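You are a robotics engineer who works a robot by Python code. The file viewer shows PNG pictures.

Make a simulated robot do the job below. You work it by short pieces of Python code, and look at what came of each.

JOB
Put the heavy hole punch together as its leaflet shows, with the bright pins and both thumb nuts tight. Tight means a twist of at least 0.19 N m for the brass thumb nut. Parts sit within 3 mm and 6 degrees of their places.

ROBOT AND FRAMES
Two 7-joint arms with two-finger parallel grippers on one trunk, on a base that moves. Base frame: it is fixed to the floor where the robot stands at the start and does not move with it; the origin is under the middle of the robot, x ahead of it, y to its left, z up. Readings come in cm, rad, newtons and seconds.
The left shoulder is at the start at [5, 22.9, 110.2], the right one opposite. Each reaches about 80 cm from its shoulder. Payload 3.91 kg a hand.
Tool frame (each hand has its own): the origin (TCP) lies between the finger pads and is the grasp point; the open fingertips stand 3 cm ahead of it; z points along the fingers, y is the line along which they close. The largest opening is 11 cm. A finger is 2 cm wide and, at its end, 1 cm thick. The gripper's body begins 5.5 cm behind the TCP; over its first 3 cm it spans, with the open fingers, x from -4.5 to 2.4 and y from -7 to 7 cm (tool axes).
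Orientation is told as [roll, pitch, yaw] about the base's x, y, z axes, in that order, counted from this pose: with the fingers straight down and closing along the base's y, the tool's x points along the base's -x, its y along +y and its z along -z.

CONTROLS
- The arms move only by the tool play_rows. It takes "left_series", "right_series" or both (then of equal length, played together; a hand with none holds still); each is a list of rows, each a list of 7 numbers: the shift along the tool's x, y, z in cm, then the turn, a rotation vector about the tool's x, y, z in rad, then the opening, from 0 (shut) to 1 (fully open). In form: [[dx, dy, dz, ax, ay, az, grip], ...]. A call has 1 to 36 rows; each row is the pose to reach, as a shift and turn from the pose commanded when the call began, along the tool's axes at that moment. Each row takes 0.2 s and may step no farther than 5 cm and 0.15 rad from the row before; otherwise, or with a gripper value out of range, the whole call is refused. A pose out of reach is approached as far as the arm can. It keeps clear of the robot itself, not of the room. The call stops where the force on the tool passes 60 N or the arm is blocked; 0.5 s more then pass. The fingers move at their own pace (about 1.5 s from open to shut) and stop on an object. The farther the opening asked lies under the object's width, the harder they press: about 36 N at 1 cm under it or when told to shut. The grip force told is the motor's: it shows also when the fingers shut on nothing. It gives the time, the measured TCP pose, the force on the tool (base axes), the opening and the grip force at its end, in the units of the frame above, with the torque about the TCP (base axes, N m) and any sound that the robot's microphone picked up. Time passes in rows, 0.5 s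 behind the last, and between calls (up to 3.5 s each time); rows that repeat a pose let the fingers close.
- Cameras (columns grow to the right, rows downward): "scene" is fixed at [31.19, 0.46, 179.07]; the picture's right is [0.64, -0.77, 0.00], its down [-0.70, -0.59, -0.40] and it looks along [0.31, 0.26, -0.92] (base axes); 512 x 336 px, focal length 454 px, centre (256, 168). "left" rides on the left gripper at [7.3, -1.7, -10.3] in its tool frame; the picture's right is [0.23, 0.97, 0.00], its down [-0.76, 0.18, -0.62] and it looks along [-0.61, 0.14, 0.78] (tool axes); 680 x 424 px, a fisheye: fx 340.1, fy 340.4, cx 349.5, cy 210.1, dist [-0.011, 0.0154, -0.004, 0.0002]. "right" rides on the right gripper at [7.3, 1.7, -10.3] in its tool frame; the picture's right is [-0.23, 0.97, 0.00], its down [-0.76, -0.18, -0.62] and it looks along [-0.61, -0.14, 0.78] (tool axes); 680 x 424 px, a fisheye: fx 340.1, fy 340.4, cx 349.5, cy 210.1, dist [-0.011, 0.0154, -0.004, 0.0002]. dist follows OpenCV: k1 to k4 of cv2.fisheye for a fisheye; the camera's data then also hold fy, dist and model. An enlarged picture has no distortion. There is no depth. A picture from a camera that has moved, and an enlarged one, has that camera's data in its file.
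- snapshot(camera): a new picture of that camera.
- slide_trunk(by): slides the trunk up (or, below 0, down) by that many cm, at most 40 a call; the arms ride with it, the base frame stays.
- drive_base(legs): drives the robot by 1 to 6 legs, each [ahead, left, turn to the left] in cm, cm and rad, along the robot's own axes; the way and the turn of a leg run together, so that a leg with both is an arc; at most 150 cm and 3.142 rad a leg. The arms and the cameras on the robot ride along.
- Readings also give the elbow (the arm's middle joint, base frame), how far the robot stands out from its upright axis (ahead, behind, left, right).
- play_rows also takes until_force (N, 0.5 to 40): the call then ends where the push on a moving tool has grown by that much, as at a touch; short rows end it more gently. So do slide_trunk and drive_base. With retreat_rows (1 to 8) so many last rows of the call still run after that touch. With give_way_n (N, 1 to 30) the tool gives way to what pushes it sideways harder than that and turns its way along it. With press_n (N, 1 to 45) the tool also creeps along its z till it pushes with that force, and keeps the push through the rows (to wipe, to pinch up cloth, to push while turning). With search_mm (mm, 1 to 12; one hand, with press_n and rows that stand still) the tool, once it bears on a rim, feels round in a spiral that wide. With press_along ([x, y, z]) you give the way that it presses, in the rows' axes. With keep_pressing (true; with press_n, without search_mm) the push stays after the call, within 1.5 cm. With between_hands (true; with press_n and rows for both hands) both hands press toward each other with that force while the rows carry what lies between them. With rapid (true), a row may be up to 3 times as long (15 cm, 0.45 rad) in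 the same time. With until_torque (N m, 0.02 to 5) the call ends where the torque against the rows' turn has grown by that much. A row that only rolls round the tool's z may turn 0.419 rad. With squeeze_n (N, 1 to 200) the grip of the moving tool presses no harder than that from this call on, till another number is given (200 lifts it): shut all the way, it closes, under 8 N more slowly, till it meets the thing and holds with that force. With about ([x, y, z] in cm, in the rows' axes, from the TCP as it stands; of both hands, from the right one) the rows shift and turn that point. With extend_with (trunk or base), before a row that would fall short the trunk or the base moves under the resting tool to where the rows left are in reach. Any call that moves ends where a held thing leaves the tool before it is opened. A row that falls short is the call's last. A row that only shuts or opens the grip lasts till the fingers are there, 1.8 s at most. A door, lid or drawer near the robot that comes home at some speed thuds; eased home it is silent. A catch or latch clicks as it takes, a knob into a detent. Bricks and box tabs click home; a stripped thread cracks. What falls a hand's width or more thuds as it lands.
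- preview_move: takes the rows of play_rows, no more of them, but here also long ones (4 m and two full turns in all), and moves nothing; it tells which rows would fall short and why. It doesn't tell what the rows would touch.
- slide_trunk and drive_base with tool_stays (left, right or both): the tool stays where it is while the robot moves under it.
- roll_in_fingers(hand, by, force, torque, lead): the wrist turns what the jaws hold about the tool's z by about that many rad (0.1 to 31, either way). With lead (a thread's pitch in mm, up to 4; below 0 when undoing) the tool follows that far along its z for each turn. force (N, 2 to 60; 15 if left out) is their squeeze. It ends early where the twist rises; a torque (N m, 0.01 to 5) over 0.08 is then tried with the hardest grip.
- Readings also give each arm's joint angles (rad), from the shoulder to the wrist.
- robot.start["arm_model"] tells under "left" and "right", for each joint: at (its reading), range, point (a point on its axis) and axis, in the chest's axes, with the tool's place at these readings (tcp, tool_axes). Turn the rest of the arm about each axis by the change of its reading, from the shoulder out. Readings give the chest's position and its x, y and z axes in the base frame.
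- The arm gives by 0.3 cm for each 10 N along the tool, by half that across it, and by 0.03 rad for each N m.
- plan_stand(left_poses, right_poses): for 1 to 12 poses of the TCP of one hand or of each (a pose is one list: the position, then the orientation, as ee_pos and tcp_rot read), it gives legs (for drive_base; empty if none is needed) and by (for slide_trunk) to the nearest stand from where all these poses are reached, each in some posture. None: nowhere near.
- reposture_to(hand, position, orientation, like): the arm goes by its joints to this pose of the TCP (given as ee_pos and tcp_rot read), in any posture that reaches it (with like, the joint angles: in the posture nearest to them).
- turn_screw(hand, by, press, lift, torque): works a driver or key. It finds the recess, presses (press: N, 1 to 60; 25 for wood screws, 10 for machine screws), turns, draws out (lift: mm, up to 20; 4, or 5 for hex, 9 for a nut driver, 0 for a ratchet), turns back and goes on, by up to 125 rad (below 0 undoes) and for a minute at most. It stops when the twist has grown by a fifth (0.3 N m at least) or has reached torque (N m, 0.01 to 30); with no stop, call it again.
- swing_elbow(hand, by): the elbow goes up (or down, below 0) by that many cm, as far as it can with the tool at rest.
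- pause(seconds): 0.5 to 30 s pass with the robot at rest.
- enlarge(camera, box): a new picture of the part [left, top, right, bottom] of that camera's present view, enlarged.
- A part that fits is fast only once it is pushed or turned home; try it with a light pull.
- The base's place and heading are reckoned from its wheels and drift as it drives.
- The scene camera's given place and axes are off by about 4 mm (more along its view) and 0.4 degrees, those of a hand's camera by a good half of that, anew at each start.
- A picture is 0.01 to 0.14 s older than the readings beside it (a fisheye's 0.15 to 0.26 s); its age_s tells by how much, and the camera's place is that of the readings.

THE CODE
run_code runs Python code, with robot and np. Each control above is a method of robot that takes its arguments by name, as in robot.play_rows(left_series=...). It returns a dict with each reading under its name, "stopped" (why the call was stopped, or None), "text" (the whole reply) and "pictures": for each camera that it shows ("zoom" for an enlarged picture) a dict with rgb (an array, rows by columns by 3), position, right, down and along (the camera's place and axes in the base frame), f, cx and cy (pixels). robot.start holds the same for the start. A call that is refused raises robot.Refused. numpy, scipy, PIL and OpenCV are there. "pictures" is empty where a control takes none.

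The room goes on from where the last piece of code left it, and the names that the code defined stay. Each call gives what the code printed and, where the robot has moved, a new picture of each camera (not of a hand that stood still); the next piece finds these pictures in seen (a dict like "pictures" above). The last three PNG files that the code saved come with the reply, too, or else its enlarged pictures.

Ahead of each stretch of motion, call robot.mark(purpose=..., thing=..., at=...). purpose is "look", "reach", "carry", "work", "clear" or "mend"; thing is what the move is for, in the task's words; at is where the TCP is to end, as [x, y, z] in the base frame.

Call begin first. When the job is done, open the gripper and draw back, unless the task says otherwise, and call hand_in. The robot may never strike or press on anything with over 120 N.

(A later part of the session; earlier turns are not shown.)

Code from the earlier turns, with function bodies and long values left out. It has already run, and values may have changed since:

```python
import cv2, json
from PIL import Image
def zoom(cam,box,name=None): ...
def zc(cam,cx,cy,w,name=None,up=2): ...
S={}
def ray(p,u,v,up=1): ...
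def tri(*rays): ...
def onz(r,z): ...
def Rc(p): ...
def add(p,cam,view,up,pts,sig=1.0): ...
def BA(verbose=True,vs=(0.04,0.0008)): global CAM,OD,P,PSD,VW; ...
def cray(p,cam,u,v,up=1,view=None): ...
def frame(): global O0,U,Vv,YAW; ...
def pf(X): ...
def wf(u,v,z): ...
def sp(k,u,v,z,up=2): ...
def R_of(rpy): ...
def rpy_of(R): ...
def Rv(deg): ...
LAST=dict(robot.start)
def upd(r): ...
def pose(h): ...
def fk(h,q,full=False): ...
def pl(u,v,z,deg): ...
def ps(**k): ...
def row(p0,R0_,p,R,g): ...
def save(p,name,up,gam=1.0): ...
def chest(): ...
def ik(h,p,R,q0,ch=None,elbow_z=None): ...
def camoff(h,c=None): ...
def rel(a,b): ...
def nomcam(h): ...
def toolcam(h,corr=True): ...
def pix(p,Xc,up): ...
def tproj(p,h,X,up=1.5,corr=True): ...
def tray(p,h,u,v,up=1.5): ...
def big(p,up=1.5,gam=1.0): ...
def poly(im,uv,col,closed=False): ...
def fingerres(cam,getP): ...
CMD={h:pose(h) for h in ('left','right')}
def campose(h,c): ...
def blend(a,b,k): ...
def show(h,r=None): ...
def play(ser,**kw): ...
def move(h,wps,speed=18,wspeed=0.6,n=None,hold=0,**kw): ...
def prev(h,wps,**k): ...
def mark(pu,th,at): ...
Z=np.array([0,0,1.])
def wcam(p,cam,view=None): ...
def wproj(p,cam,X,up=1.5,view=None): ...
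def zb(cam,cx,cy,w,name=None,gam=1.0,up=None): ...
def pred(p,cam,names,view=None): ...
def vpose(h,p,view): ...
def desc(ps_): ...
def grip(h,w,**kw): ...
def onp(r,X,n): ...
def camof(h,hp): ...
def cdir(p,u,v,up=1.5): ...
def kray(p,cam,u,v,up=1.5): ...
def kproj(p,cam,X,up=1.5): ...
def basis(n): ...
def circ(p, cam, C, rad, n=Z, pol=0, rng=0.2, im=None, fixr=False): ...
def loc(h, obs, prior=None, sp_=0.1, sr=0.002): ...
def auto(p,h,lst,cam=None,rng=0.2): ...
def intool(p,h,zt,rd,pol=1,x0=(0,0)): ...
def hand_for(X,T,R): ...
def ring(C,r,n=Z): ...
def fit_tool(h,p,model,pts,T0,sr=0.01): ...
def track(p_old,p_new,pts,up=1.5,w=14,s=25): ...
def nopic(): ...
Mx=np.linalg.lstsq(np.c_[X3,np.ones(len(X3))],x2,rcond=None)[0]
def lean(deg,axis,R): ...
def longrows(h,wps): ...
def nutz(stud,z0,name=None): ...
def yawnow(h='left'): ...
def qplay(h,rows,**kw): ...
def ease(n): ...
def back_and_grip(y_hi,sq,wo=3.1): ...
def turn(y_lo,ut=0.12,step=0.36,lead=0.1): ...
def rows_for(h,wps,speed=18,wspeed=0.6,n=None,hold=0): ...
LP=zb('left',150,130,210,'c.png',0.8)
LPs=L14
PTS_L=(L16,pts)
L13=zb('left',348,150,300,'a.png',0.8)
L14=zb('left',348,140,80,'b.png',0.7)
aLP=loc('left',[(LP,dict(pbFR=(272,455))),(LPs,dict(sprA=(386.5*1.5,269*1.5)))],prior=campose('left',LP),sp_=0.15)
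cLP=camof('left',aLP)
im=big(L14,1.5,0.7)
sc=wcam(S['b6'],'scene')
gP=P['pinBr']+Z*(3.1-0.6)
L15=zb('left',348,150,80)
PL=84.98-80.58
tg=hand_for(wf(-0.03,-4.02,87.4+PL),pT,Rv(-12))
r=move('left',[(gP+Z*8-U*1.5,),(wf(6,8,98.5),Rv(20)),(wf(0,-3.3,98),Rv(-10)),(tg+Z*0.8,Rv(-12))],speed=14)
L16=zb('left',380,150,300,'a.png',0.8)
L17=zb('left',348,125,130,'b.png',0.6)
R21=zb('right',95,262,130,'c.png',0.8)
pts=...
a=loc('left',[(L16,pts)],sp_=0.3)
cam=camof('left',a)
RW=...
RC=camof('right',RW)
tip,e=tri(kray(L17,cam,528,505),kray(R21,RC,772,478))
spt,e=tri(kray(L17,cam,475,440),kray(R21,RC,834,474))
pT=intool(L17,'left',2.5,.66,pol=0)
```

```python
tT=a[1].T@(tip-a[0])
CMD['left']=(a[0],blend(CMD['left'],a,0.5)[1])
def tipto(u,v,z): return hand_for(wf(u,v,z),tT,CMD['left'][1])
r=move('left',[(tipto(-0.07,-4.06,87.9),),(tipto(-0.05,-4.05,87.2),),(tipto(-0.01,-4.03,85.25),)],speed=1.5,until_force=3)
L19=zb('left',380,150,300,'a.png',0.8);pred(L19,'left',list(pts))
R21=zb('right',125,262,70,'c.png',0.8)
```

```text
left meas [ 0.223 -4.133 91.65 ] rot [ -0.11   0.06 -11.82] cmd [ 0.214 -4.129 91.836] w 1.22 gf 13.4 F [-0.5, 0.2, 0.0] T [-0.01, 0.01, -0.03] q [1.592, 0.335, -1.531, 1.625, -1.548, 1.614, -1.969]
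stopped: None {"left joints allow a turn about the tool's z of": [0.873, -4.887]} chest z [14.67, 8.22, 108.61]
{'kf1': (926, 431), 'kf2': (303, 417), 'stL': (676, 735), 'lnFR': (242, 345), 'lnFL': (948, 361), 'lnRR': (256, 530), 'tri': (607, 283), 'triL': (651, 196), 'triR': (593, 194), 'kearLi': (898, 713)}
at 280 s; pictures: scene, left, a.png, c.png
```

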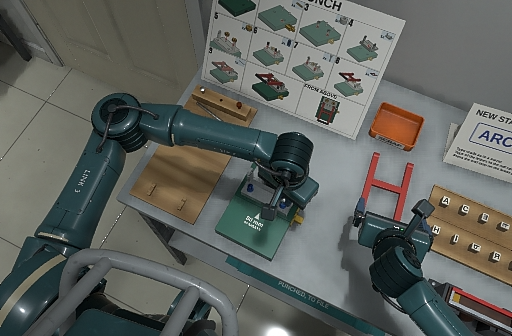

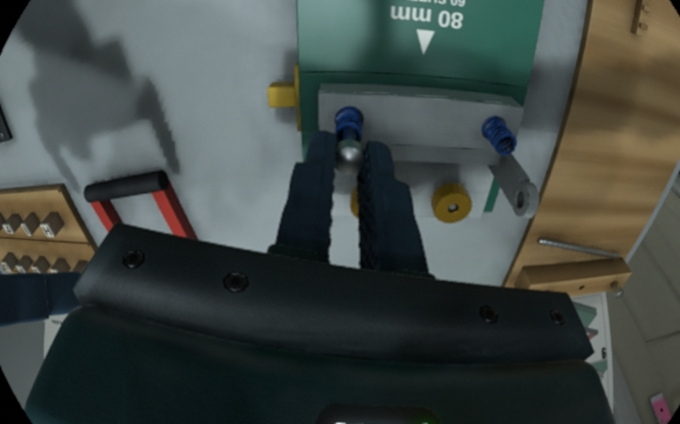

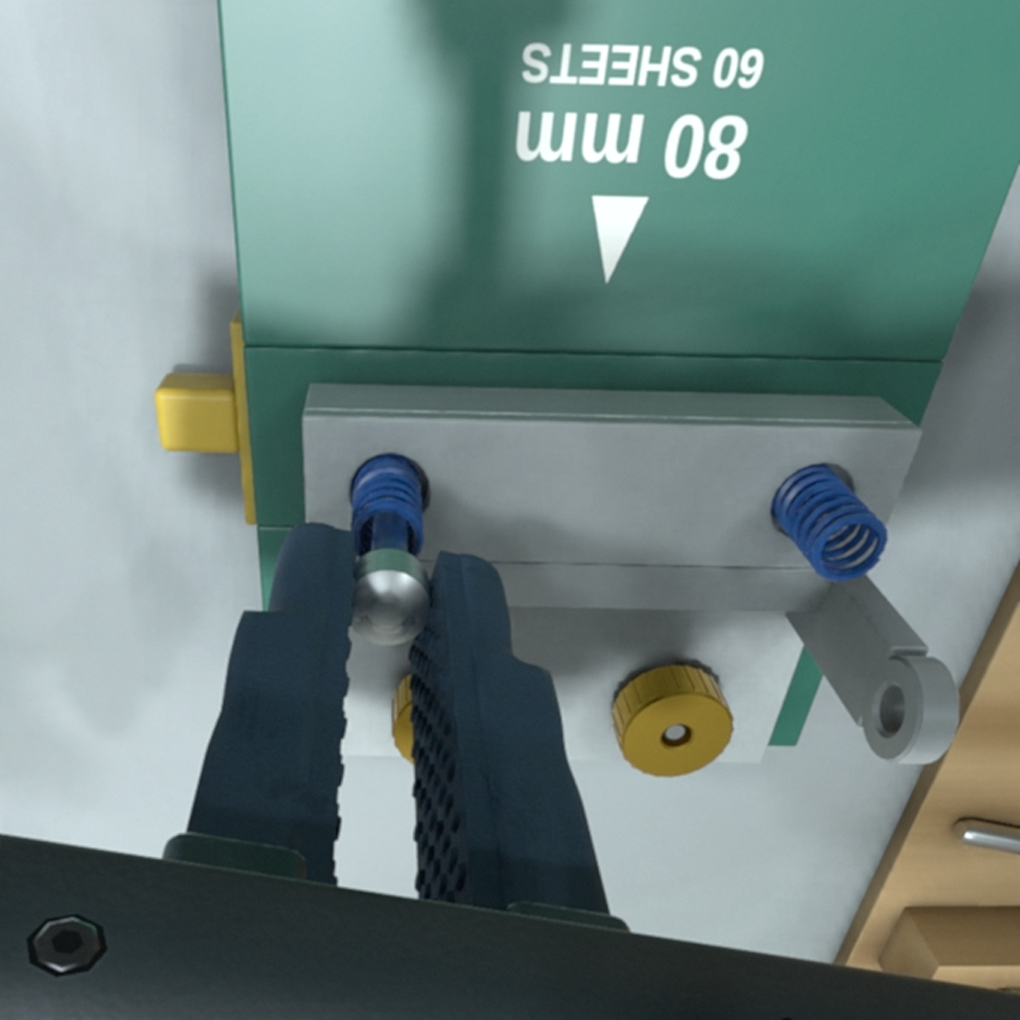

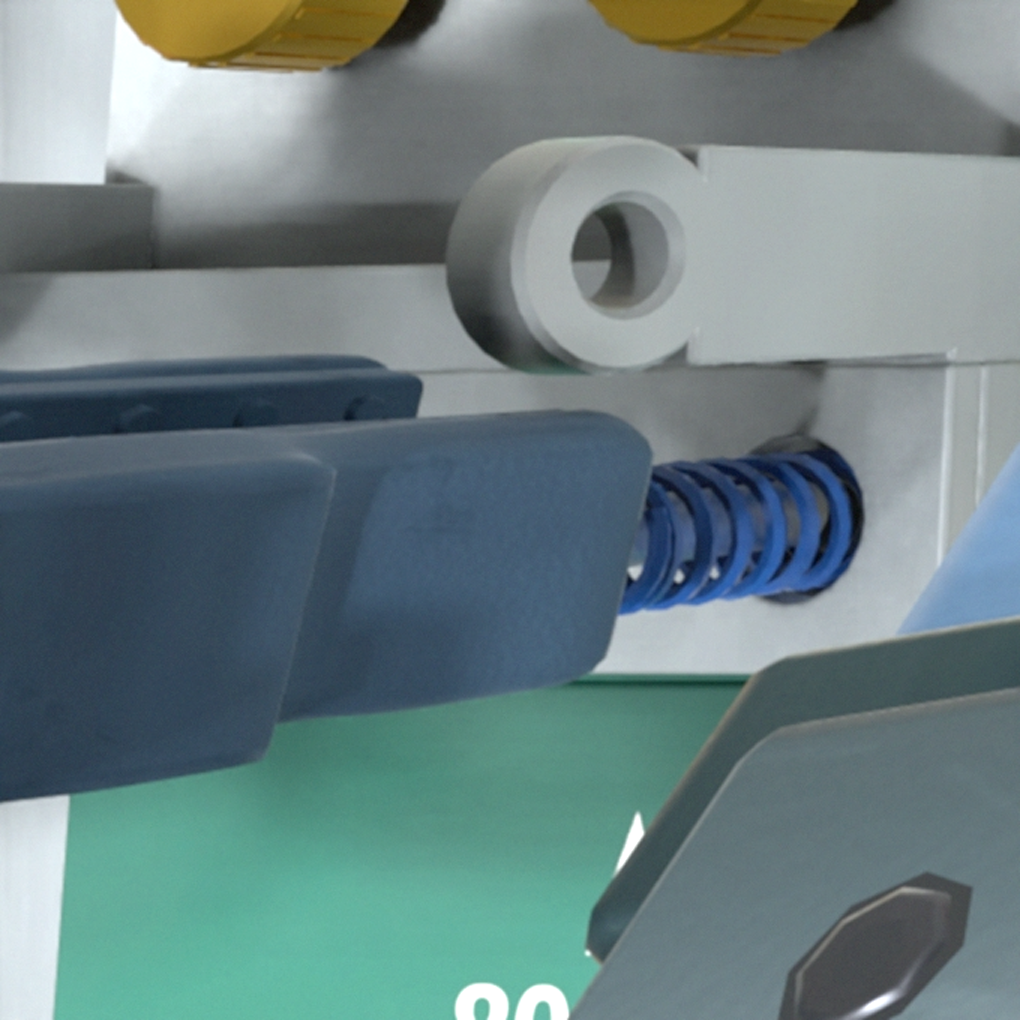

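```python
pts=dict(kf1=(922,430),kf2=(302,414),stL=(676,733),lnFR=(245,346),lnFL=(942,361),lnRR=(257,526),tri=(607,285),triL=(650,197),triR=(591,195),kearLi=(891,711))
a=loc('left',[(L19,pts)],sp_=0.3);tp=a[0]+a[1]@tT;print('tip',pf(tp))
L17=zb('left',348,135,80);C,rr,ok=circ(L17,camof('left',a),P['ks2'],.77,pol=1,rng=0.08,fixr=True);print('seat',pf(C),ok)
sh=wf(0.005,-4.024,0)-tp;sh[2]=0;assert np.linalg.norm(sh)<0.2
CMD['left']=(a[0],CMD['left'][1]);c0=a[0]+sh
zend=87.42+3.1+0.12
r=move('left',[(c0-0.1*Z,),(np.r_[c0[:2],zend],)],speed=0.8,until_force=3)
L20=zb('left',380,150,300);pts2=track(L19,L20,pts,s=40);a=loc('left',[(L20,pts2)],prior=pose('left'),sp_=0.5);print('tip',pf(a[0]+a[1]@tT))
L17=zb('left',348,145,80,'a.png',0.6,up=1);intool(L17,'left',2.5,.66,pol=0)
```

```text
loc (array([ 0.285, -4.098, 91.778]), array([ -0.13,   0.  , -11.69])) res [0.4 1.7 1.3 0.9 1.1 1.1 1.  0.7 0.4 1.3] cmd [ 0.214 -4.129 91.836]
tip [ 0.056 -4.007 85.192]
seat [ 0.028 -4.018 85.371] 45
left meas [ 0.209 -4.099 90.62 ] rot [ -0.11   0.06 -11.82] cmd [ 0.234 -4.115 90.64 ] w 1.22 gf 12.9 F [0.2, -0.5, 0.1] T [0.03, -0.04, 0.02] q [1.574, 0.333, -1.543, 1.627, -1.566, 1.599, -1.967]
stopped: None {"left joints allow a turn about the tool's z of": [0.873, -4.887]} chest z [14.66, 8.22, 108.61]
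loc (array([ 0.266, -4.143, 90.628]), array([ -0.19,   0.03, -11.68])) res [0.8 1.8 1.6 0.8 1.1 1.4 1.3 0.8 0.2 1.9] cmd [ 0.234 -4.115 90.64 ]
tip [ 0.032 -4.058 84.042]
in tool [0.043 0.045 2.5  ] 0.668 56
at 282 s; pictures: scene, left, a.png
```

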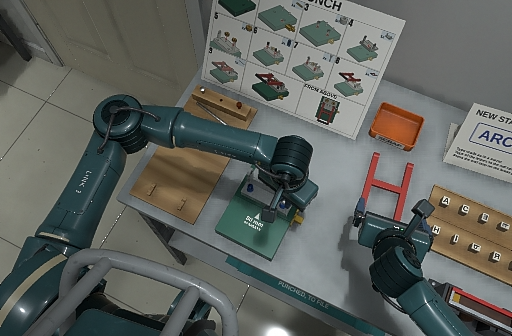

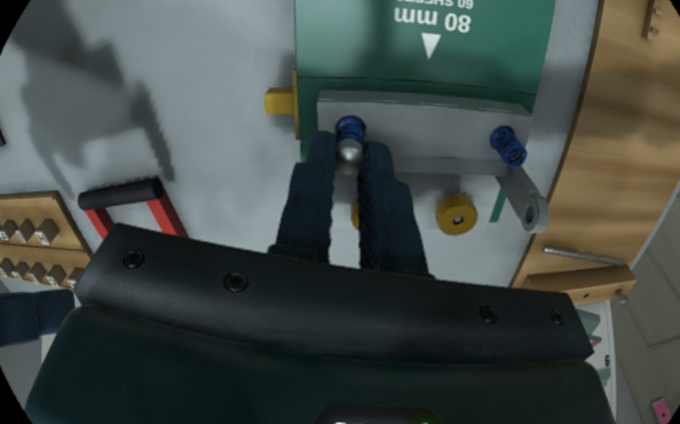

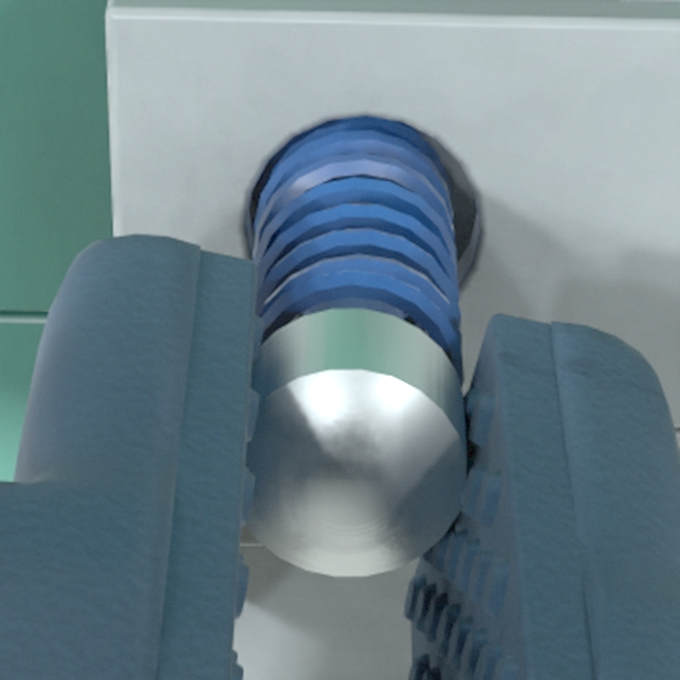

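```python
CMD['left']=(a[0],CMD['left'][1]);c0=a[0]
mark('clear','bright pin',c0+Z*4)
r=grip('left',2.3)
P['pinAr']=sp('pins',300,56,P['pinBr'][2]);print(pf(P['pinAr']))
gP=P['pinAr']+Z*(3.1-0.5)
mark('reach','bright pin',gP)
r=move('left',[(c0+Z*2,),(c0+Z*4+Vv*1,),(wf(13,20,94.5),Rv(40),2.6),(gP+Z*2.3+0.3*U+0.4*Vv,Rv(55),2.6)],speed=14)
L13=zb('left',348,150,300,'a.png',0.8);pred(L13,'left',['pinAr','pinCr','pbFR','pbFL'])
L14=zb('left',348,140,80);C,rr,ok=circ(L14,wcam(L14,'left'),P['pinAr'],0.65,rng=0.5);print(pf(C),rr,ok,wproj(L13,'left',C))
S['b6']=zb('scene',276,188,85,'c.png',up=1.5)
R21=zb('right',110,250,90,'b.png',0.8)
```

```text
left meas [ 0.09  -4.279 90.42 ] rot [ -0.11   0.06 -11.82] cmd [ 0.266 -4.143 90.628] w 2.32 gf 0.0 F [-0.6, -0.2, -0.3] T [0.0, 0.02, 0.03] q [1.573, 0.333, -1.545, 1.628, -1.567, 1.597, -1.963]
stopped: None {'left_mean force': [-0.02, 0.59, 0.96], 'right_mean force': [-0.18, 0.18, 0.01], "left joints allow a turn about the tool's z of": [0.873, -4.887]} chest z [14.66, 8.21, 108.61]
[17.725 26.589 84.979]
left meas [18.087 27.02  89.98 ] rot [ 0.17 -0.11 55.1 ] cmd [18.025 26.989 89.879] w 2.62 gf 0.0 F [-0.4, -1.2, 0.6] T [0.0, 0.01, -0.02] q [1.552, 0.668, -1.517, 0.908, -1.611, 1.599, -1.857]
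stopped: None {"left joints allow a turn about the tool's z of": [1.047, -4.887]} chest z [14.67, 8.22, 108.61]
{'pinAr': (520, 510), 'pinCr': (153, -253), 'pbFR': (171, -604), 'pbFL': (634, 547)}
[17.716 26.694 84.979] 0.653 70 [[522.807 515.087]]
at 287 s; pictures: scene, left, a.png, c.png, b.png
```

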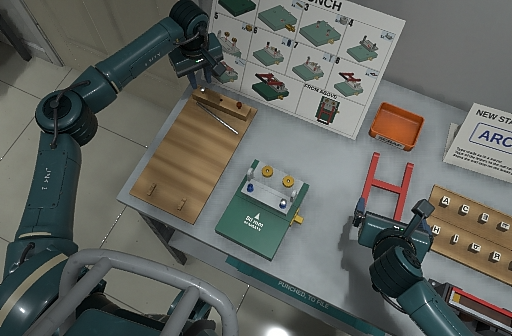

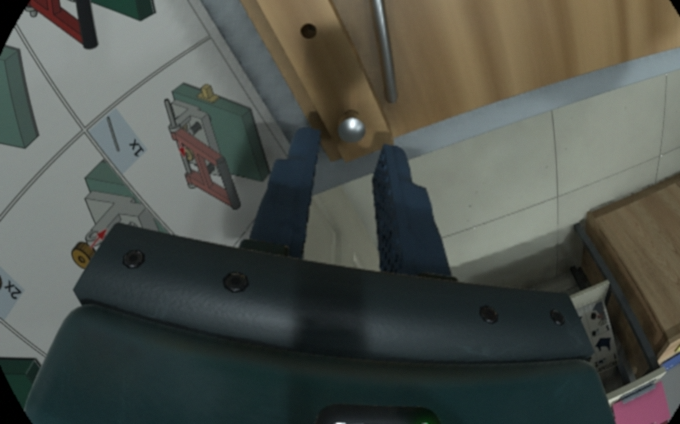

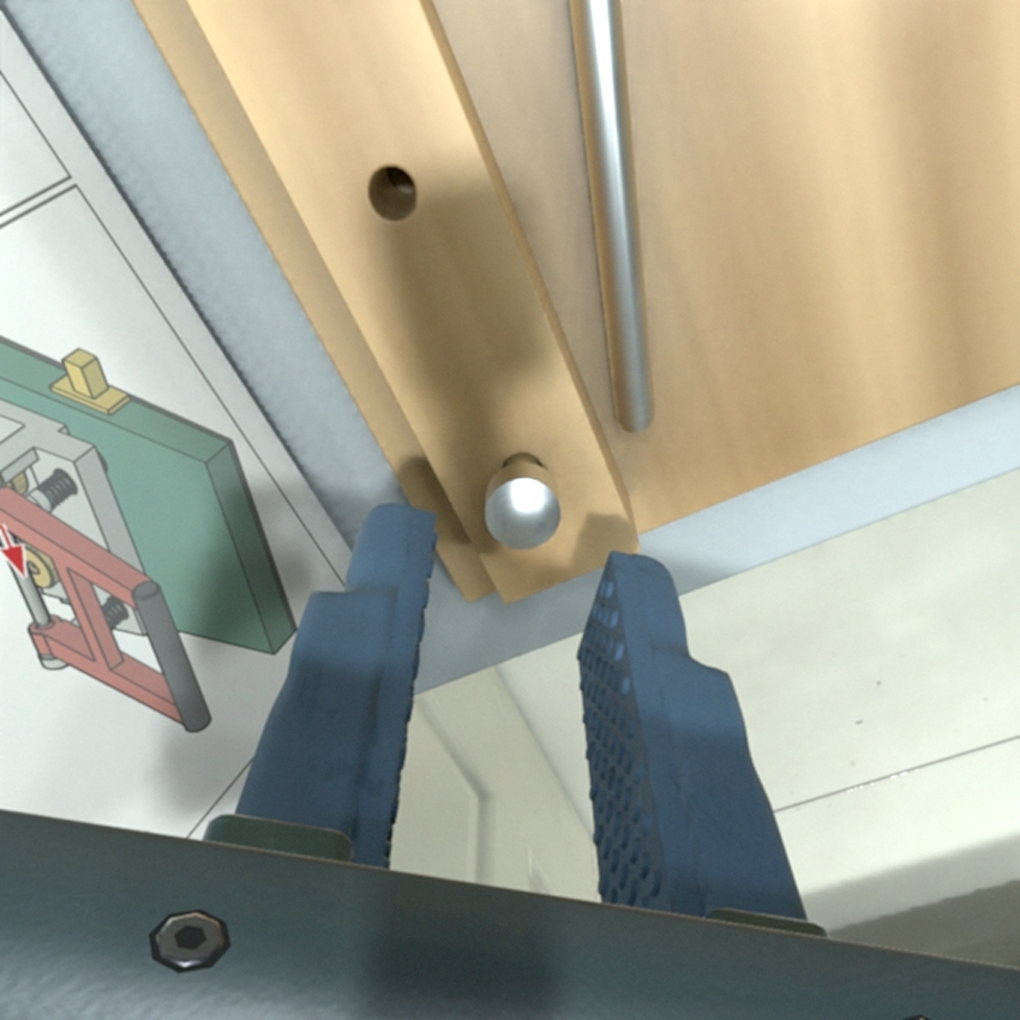

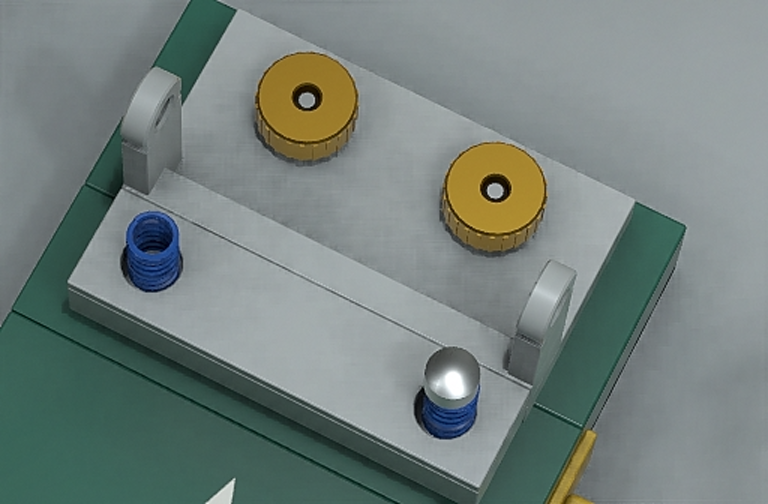

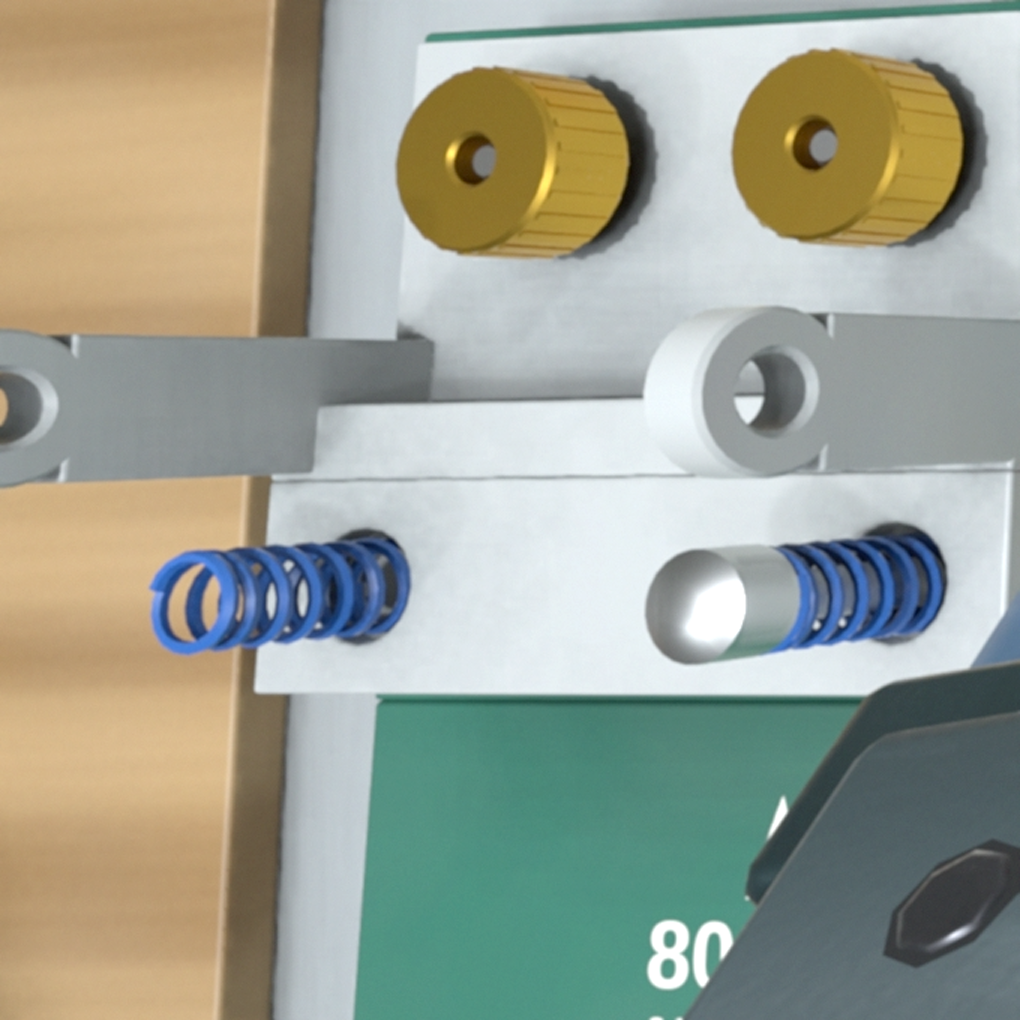

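```python
print('seated pin rim',pf(tri(cray(S['b6'],'scene',452,372,1.5),kray(R21,RC,696,606))[0]))
uv=tuple(wproj(L14,'left',C)[0])
a=loc('left',[(L14,dict(pinAr=uv))],prior=campose('left',L14),sp_=0.1)
CMD['left']=(a[0],blend(CMD['left'],a,0.7)[1])
r=move('left',[(gP+Z*1.2,Rv(55),2.3),(gP,Rv(55),2.3)],speed=6)
r=grip('left',0,squeeze_n=15)
assert 1.05<LAST['left_width']<1.4
L15=zb('left',348,150,80);pT=intool(L15,'left',2.5,.65,pol=0)
mark('carry','bright pin',wf(0,4,90.6))
r=move('left',[(gP+Z*3.2,)],speed=2.5,until_force=6)
assert not r['stopped']
tg=hand_for(wf(0.02,3.95,87.4+PL),pT,Rv(20))
r=move('left',[(gP+Z*8-U*1.5,),(wf(6,13,98),Rv(30)),(wf(0.2,4.6,97.8),Rv(21)),(tg+Z*0.8,Rv(20))],speed=14)
L16=zb('left',320,150,300,'a.png',0.8);pred(L16,'left',list(PTS_L[1]))
L17=zb('left',348,125,130,'b.png',0.6,up=1)
R21=zb('right',75,255,100,'c.png',0.8)
```

```text
seated pin rim [-0.005 -4.053 88.062]
loc (array([18.053, 26.818, 89.84 ]), array([ 0.28, -0.04, 55.07])) res [0.1] cmd [18.025 26.989 89.879]
left meas [17.722 26.637 87.5  ] rot [ 0.17 -0.11 54.99] cmd [17.725 26.589 87.579] w 2.29 gf 0.0 F [0.7, 0.5, -0.2] T [0.0, -0.04, 0.01] q [1.511, 0.677, -1.52, 0.935, -1.618, 1.557, -1.836]
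stopped: None {"left joints allow a turn about the tool's z of": [1.047, -4.712]} chest z [14.67, 8.22, 108.61]
left meas [17.694 26.653 87.5  ] rot [ 0.11 -0.11 54.99] cmd [17.725 26.589 87.579] w 1.18 gf 12.3 F [0.0, 0.1, 0.6] T [0.03, 0.03, 0.02] q [1.511, 0.679, -1.52, 0.939, -1.618, 1.555, -1.836]
stopped: None {'left_mean force': [-0.08, 0.07, -0.22], 'right_mean force': [0.05, -0.2, -0.04], "left joints allow a turn about the tool's z of": [1.047, -4.712]} chest z [14.66, 8.21, 108.61]
in tool [-0.01  -0.001  2.5  ] 0.648 52
left meas [17.651 26.641 90.86 ] rot [ 0.11 -0.11 54.99] cmd [17.725 26.589 90.779] w 1.18 gf 12.3 F [-0.4, -0.1, 0.2] T [-0.01, 0.02, -0.03] q [1.566, 0.681, -1.508, 0.942, -1.611, 1.618, -1.836]
stopped: None {"left joints allow a turn about the tool's z of": [1.047, -4.712]} chest z [14.67, 8.21, 108.61]
left meas [-0.144  4.064 95.17 ] rot [-0.23 -0.17 20.04] cmd [ 0.011  3.948 95.1  ] w 1.18 gf 13.0 F [0.7, 0.2, -0.4] T [0.02, -0.03, 0.02] q [1.651, 0.586, -1.491, 1.799, -1.482, 1.674, -1.484]
stopped: None {"left joints allow a turn about the tool's z of": [1.396, -4.538]} chest z [14.6, 8.14, 108.43]
{'kf1': (712, 423), 'kf2': (200, 78), 'stL': (447, 596), 'stR': (241, 486), 'lnFL': (765, 400), 'lnRR': (132, 193), 'lnFR': (185, -5), 'tri': (538, 164), 'triL': (596, 111), 'triR': (552, 76)}
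at 295 s; pictures: scene, left, a.png, b.png, c.png
```

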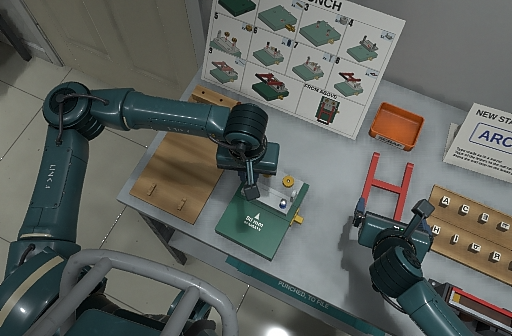

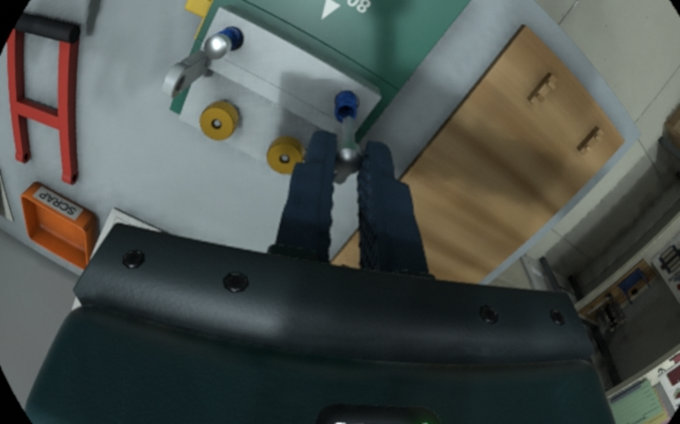

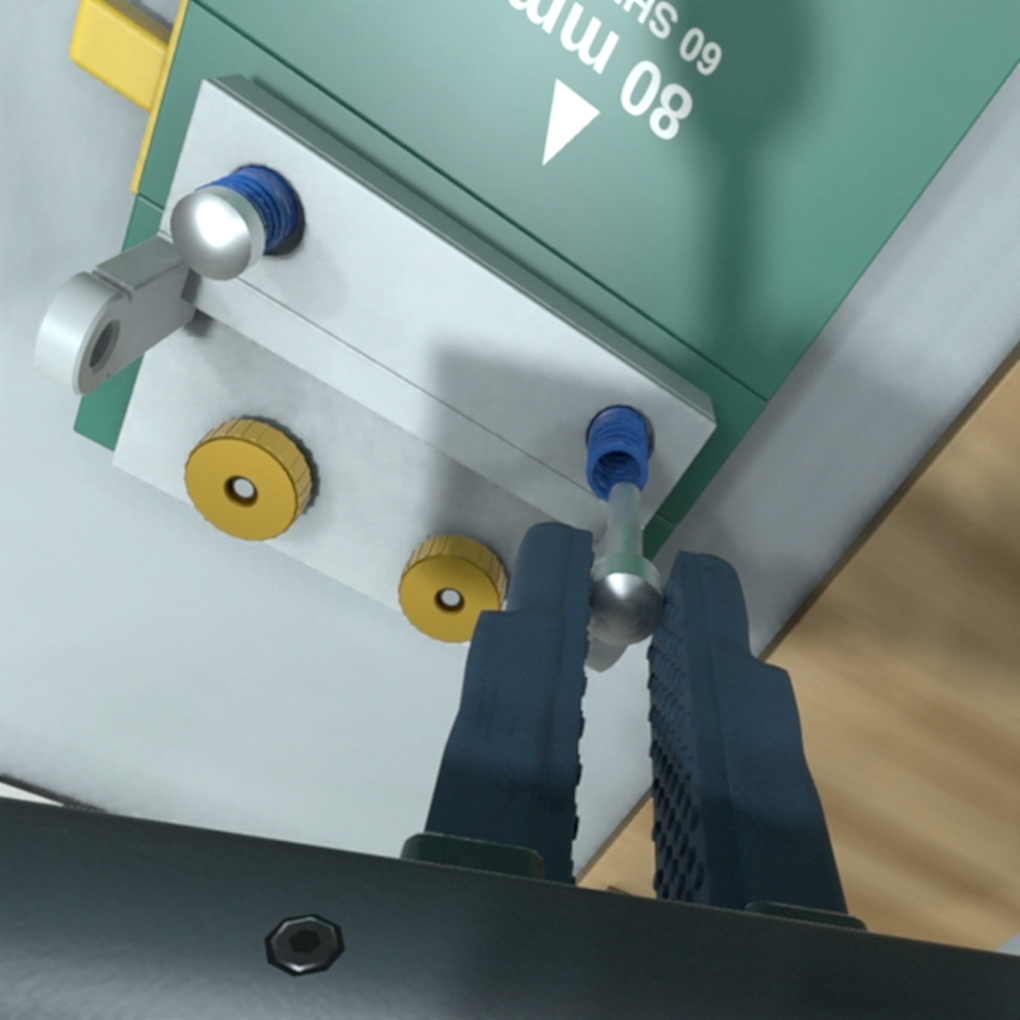

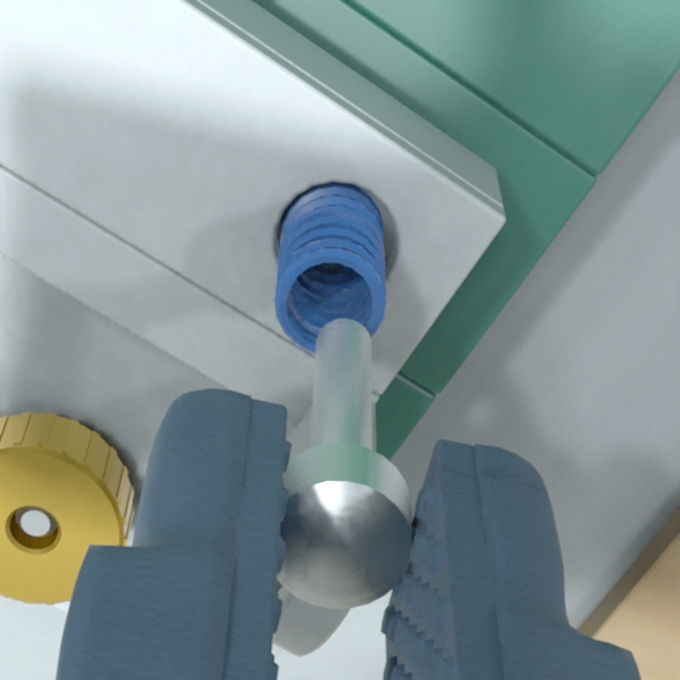

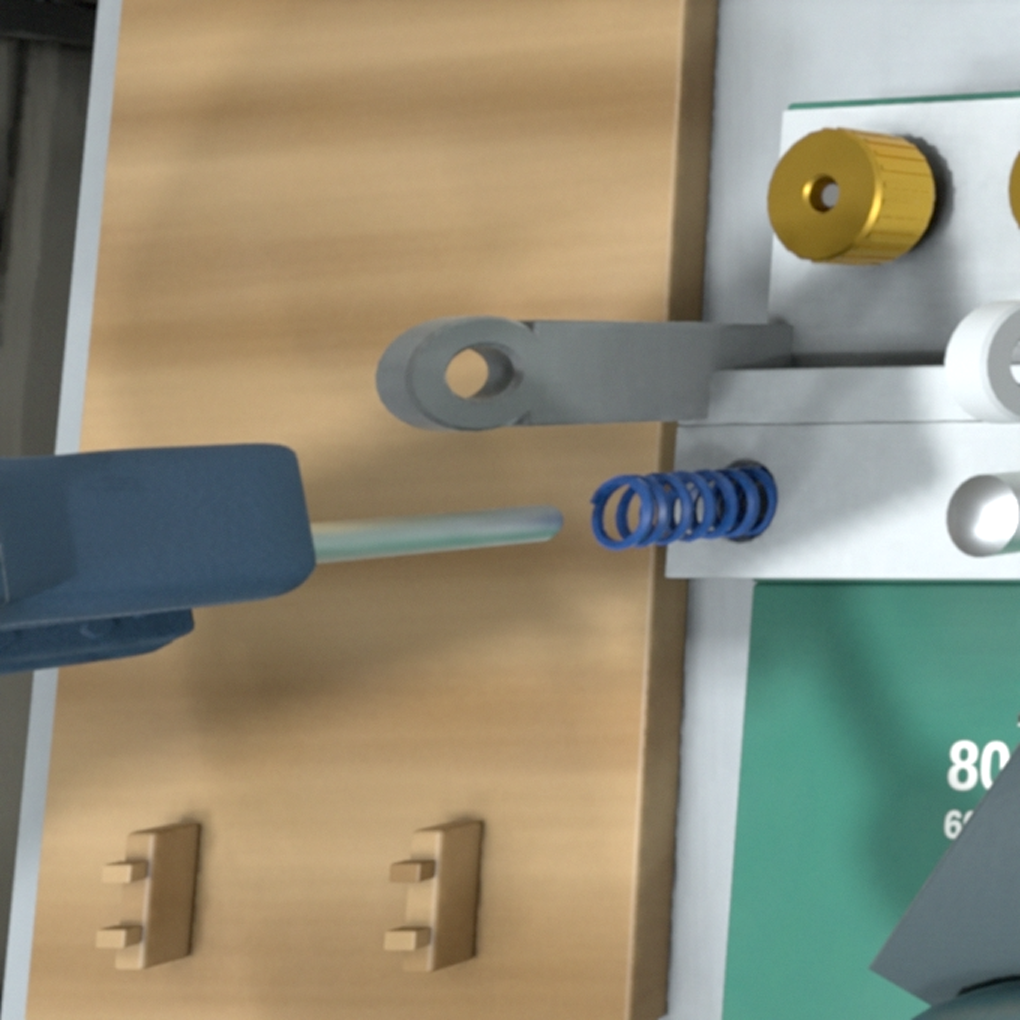

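```python
pts=dict(kf1=(716,424),kf2=(203,80),stL=(451,597),stR=(243,488),lnFL=(766,402),lnRR=(137,194),tri=(542,167),triL=(600,112),triR=(556,78),BR=(73,431),kc2=(112,464),kearRi=(105,345))
a=loc('left',[(L16,pts)],sp_=0.3);cam=camof('left',a)
RW=loc('right',[(R21,dict(stL=(831,195),kearLi=(483,374),kc1=(783,111),kf1=(666,577)))],prior=RW,sp_=0.03,sr=0.001);RC=camof('right',RW)
tip,e=tri(kray(L17,cam,344,345,1),kray(R21,RC,550,524));print('tip',pf(tip),e,'tool',a[1].T@(tip-a[0]))
spt,e=tri(kray(L17,cam,331,302,1),kray(R21,RC,620,514));print('spring top',pf(spt),e)
pT=intool(L17,'left',2.5,.65,pol=0);print('rim',pf(a[0]+a[1]@pT))
print('shank',pf(onp(kray(R21,RC,320,542.5),tip,Vv)))
tT=a[1].T@(tip-a[0]);assert np.linalg.norm(tT-pT-[0,0,PL])<0.3
CMD['left']=(a[0],blend(CMD['left'],a,0.5)[1])
r=move('left',[(tipto(0.02,3.93,87.9),),(tipto(0.01,3.94,87.2),),(tipto(0.0,3.96,85.25),)],speed=1.5,until_force=3)
L19=zb('left',320,150,300,'a.png',0.8);pred(L19,'left',list(pts))
```

```text
loc (array([-0.016,  4.044, 95.185]), array([-0.07, -0.12, 20.03])) res [0.5 1.1 0.6 1.2 1.1 0.7 0.5 0.5 0.  0.1 0.1 1.3] cmd [ 0.011  3.948 95.1  ]
loc (array([  3.82 , -24.461,  95.918]), array([   0.37,   44.76, -171.56])) res [0.5 1.5 0.6 0.7] cmd [  4.  -24.5  96. ]
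tip [-0.037  4.08  88.227] [0.074, 0.074] tool [0.022 0.05  6.958]
spring top [-0.012  3.905 87.347] [0.021, 0.021]
in tool [-0.004 -0.007  2.5  ] 0.646 54
rim [-0.004  4.038 92.685]
shank [-0.063  4.08  90.924]
left meas [-0.057  3.944 92.06 ] rot [-0.23 -0.17 20.04] cmd [ 0.029  3.922 92.208] w 1.18 gf 12.3 F [-0.7, -0.2, 0.4] T [0.01, 0.01, 0.0] q [1.597, 0.586, -1.522, 1.806, -1.538, 1.625, -1.484]
stopped: None {"left joints allow a turn about the tool's z of": [1.396, -4.538]} chest z [14.61, 8.15, 108.43]
{'kf1': (735, 486), 'kf2': (145, 101), 'stL': (437, 670), 'stR': (205, 553), 'lnFL': (792, 454), 'lnRR': (78, 228), 'tri': (539, 195), 'triL': (605, 135), 'triR': (555, 96), 'BR': (17, 486), 'kc2': (59, 524), 'kearRi': (22, 414)}
at 298 s; pictures: scene, left, a.png
```

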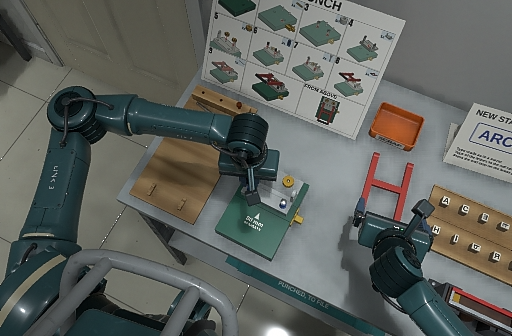

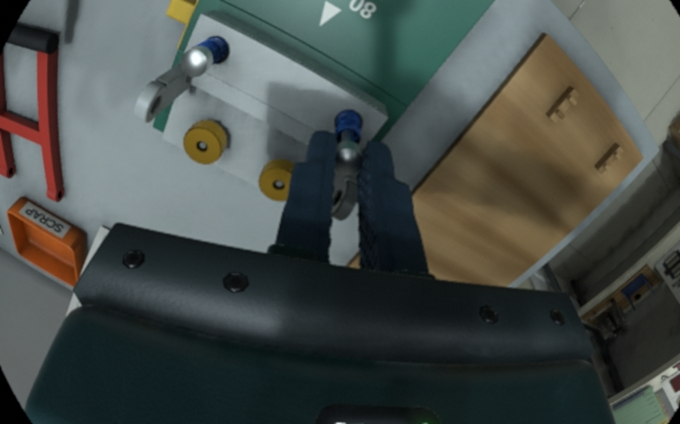

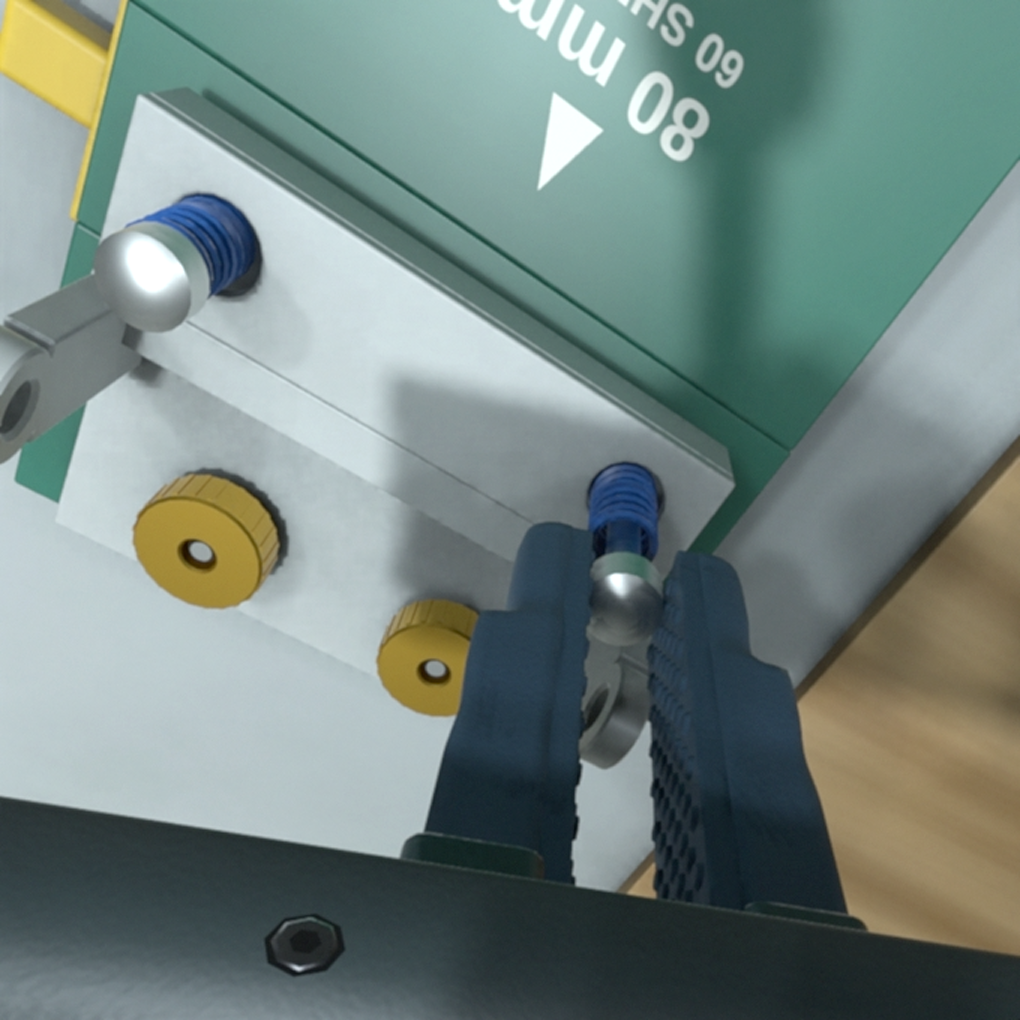

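```python
tT=onz(tray(L17,'left',344,345,1),6.9);print(tT)
pts=dict(kf1=(734,485),kf2=(138,95),stL=(435,668),stR=(201,551),lnFL=(790,452),lnRR=(76,223),tri=(537,193),triL=(604,131),triR=(554,91),BR=(14,481),kc2=(56,520))
a=loc('left',[(L19,pts)],sp_=0.3);tp=a[0]+a[1]@tT;print('tip',pf(tp))
L17=zb('left',348,135,80);C,rr,ok=circ(L17,camof('left',a),P['ks1'],.77,pol=1,rng=0.08,fixr=True);print('seat',pf(C),ok)
sh=wf(0.01,3.975,0)-tp;sh[2]=0;assert np.linalg.norm(sh)<0.2
CMD['left']=(a[0],CMD['left'][1]);c0=a[0]+sh
zend=87.4+3.18+0.1
r=move('left',[(c0-0.1*Z,),(np.r_[c0[:2],zend],)],speed=0.8,until_force=3)
L20=zb('left',320,150,300);pts2=track(L19,L20,pts,s=40);a=loc('left',[(L20,pts2)],prior=pose('left'),sp_=0.5);print('tip',pf(a[0]+a[1]@tT))
L17=zb('left',348,145,80,'a.png',0.6,up=1);intool(L17,'left',2.5,.65,pol=0)
```

```text
[-0.034  0.048  6.9  ]
loc (array([ 0.003,  3.917, 92.111]), array([-0.15, -0.14, 20.09])) res [0.7 1.4 0.2 0.4 0.5 0.6 0.8 0.4 0.5 0.9 0.8] cmd [ 0.029  3.922 92.208]
tip [ 0.042  3.962 85.211]
seat [ 0.034  3.992 85.364] 43
left meas [-0.09   3.931 90.72 ] rot [-0.23 -0.17 20.04] cmd [-0.029  3.93  90.68 ] w 1.18 gf 12.5 F [0.4, 0.1, 1.1] T [-0.05, -0.02, -0.04] q [1.574, 0.592, -1.536, 1.813, -1.562, 1.602, -1.484]
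stopped: None {"left joints allow a turn about the tool's z of": [1.396, -4.363]} chest z [14.61, 8.15, 108.43]
lost BR
loc (array([-0.024,  3.989, 90.775]), array([-0.28, -0.2 , 20.12])) res [0.4 1.2 0.3 0.6 0.7 0.6 0.7 0.2 0.5 2.2] cmd [-0.029  3.93  90.68 ]
tip [ 0.026  4.022 83.875]
in tool [-0.011  0.001  2.5  ] 0.648 48
at 301 s; pictures: scene, left, a.png
```

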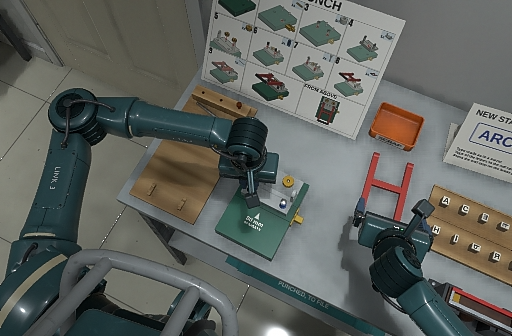

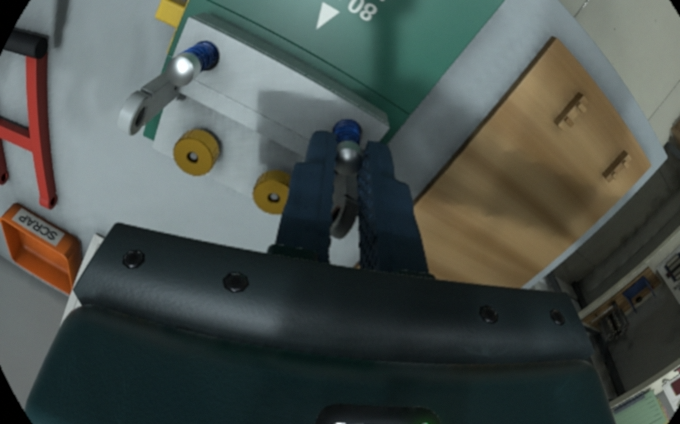

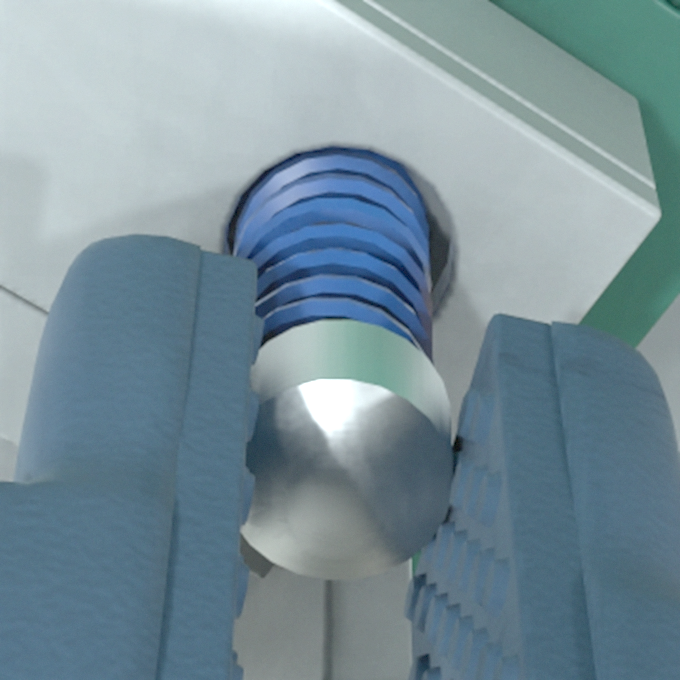

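```python
aPin=a
R22=zb('right',362,102,204,'a.png',0.8)
fin=zc('scene',272,86,64);im=big(fin,2,0.8)
def lp(X): return np.c_[X,np.ones(len(X))]@Mx
for z,rd in ((85.37,.77),(87.38,.65),(88.06,.65)): poly(im,lp(ring([0,-4,z],rd)),(255,255,0))
Image.fromarray(cv2.resize(im[230:450,500:780],None,fx=3,fy=3,interpolation=cv2.INTER_CUBIC)).save('b.png')
print({n:tuple(kproj(R22,RC,P[n])[0].round()) for n in ('cb1','cb2','cb3','lvLo','lvRi','hLo')})
for n in ('cb1','cb2','cb3','lvLo','lvRi','hLo'): print(n,pf(P[n]))
```

```text
{'cb1': (np.float64(300.0), np.float64(471.0)), 'cb2': (np.float64(309.0), np.float64(537.0)), 'cb3': (np.float64(618.0), np.float64(391.0)), 'lvLo': (np.float64(204.0), np.float64(243.0)), 'lvRi': (np.float64(570.0), np.float64(148.0)), 'hLo': (np.float64(313.0), np.float64(956.0))}
cb1 [ 16.963 -19.206  81.277]
cb2 [ 15.476 -19.402  81.319]
cb3 [ 17.959 -25.848  81.277]
lvLo [ 22.685 -16.985  80.769]
lvRi [ 23.754 -25.011  80.769]
hLo [  6.797 -19.234  80.766]
at 301 s; pictures: a.png, b.png
```

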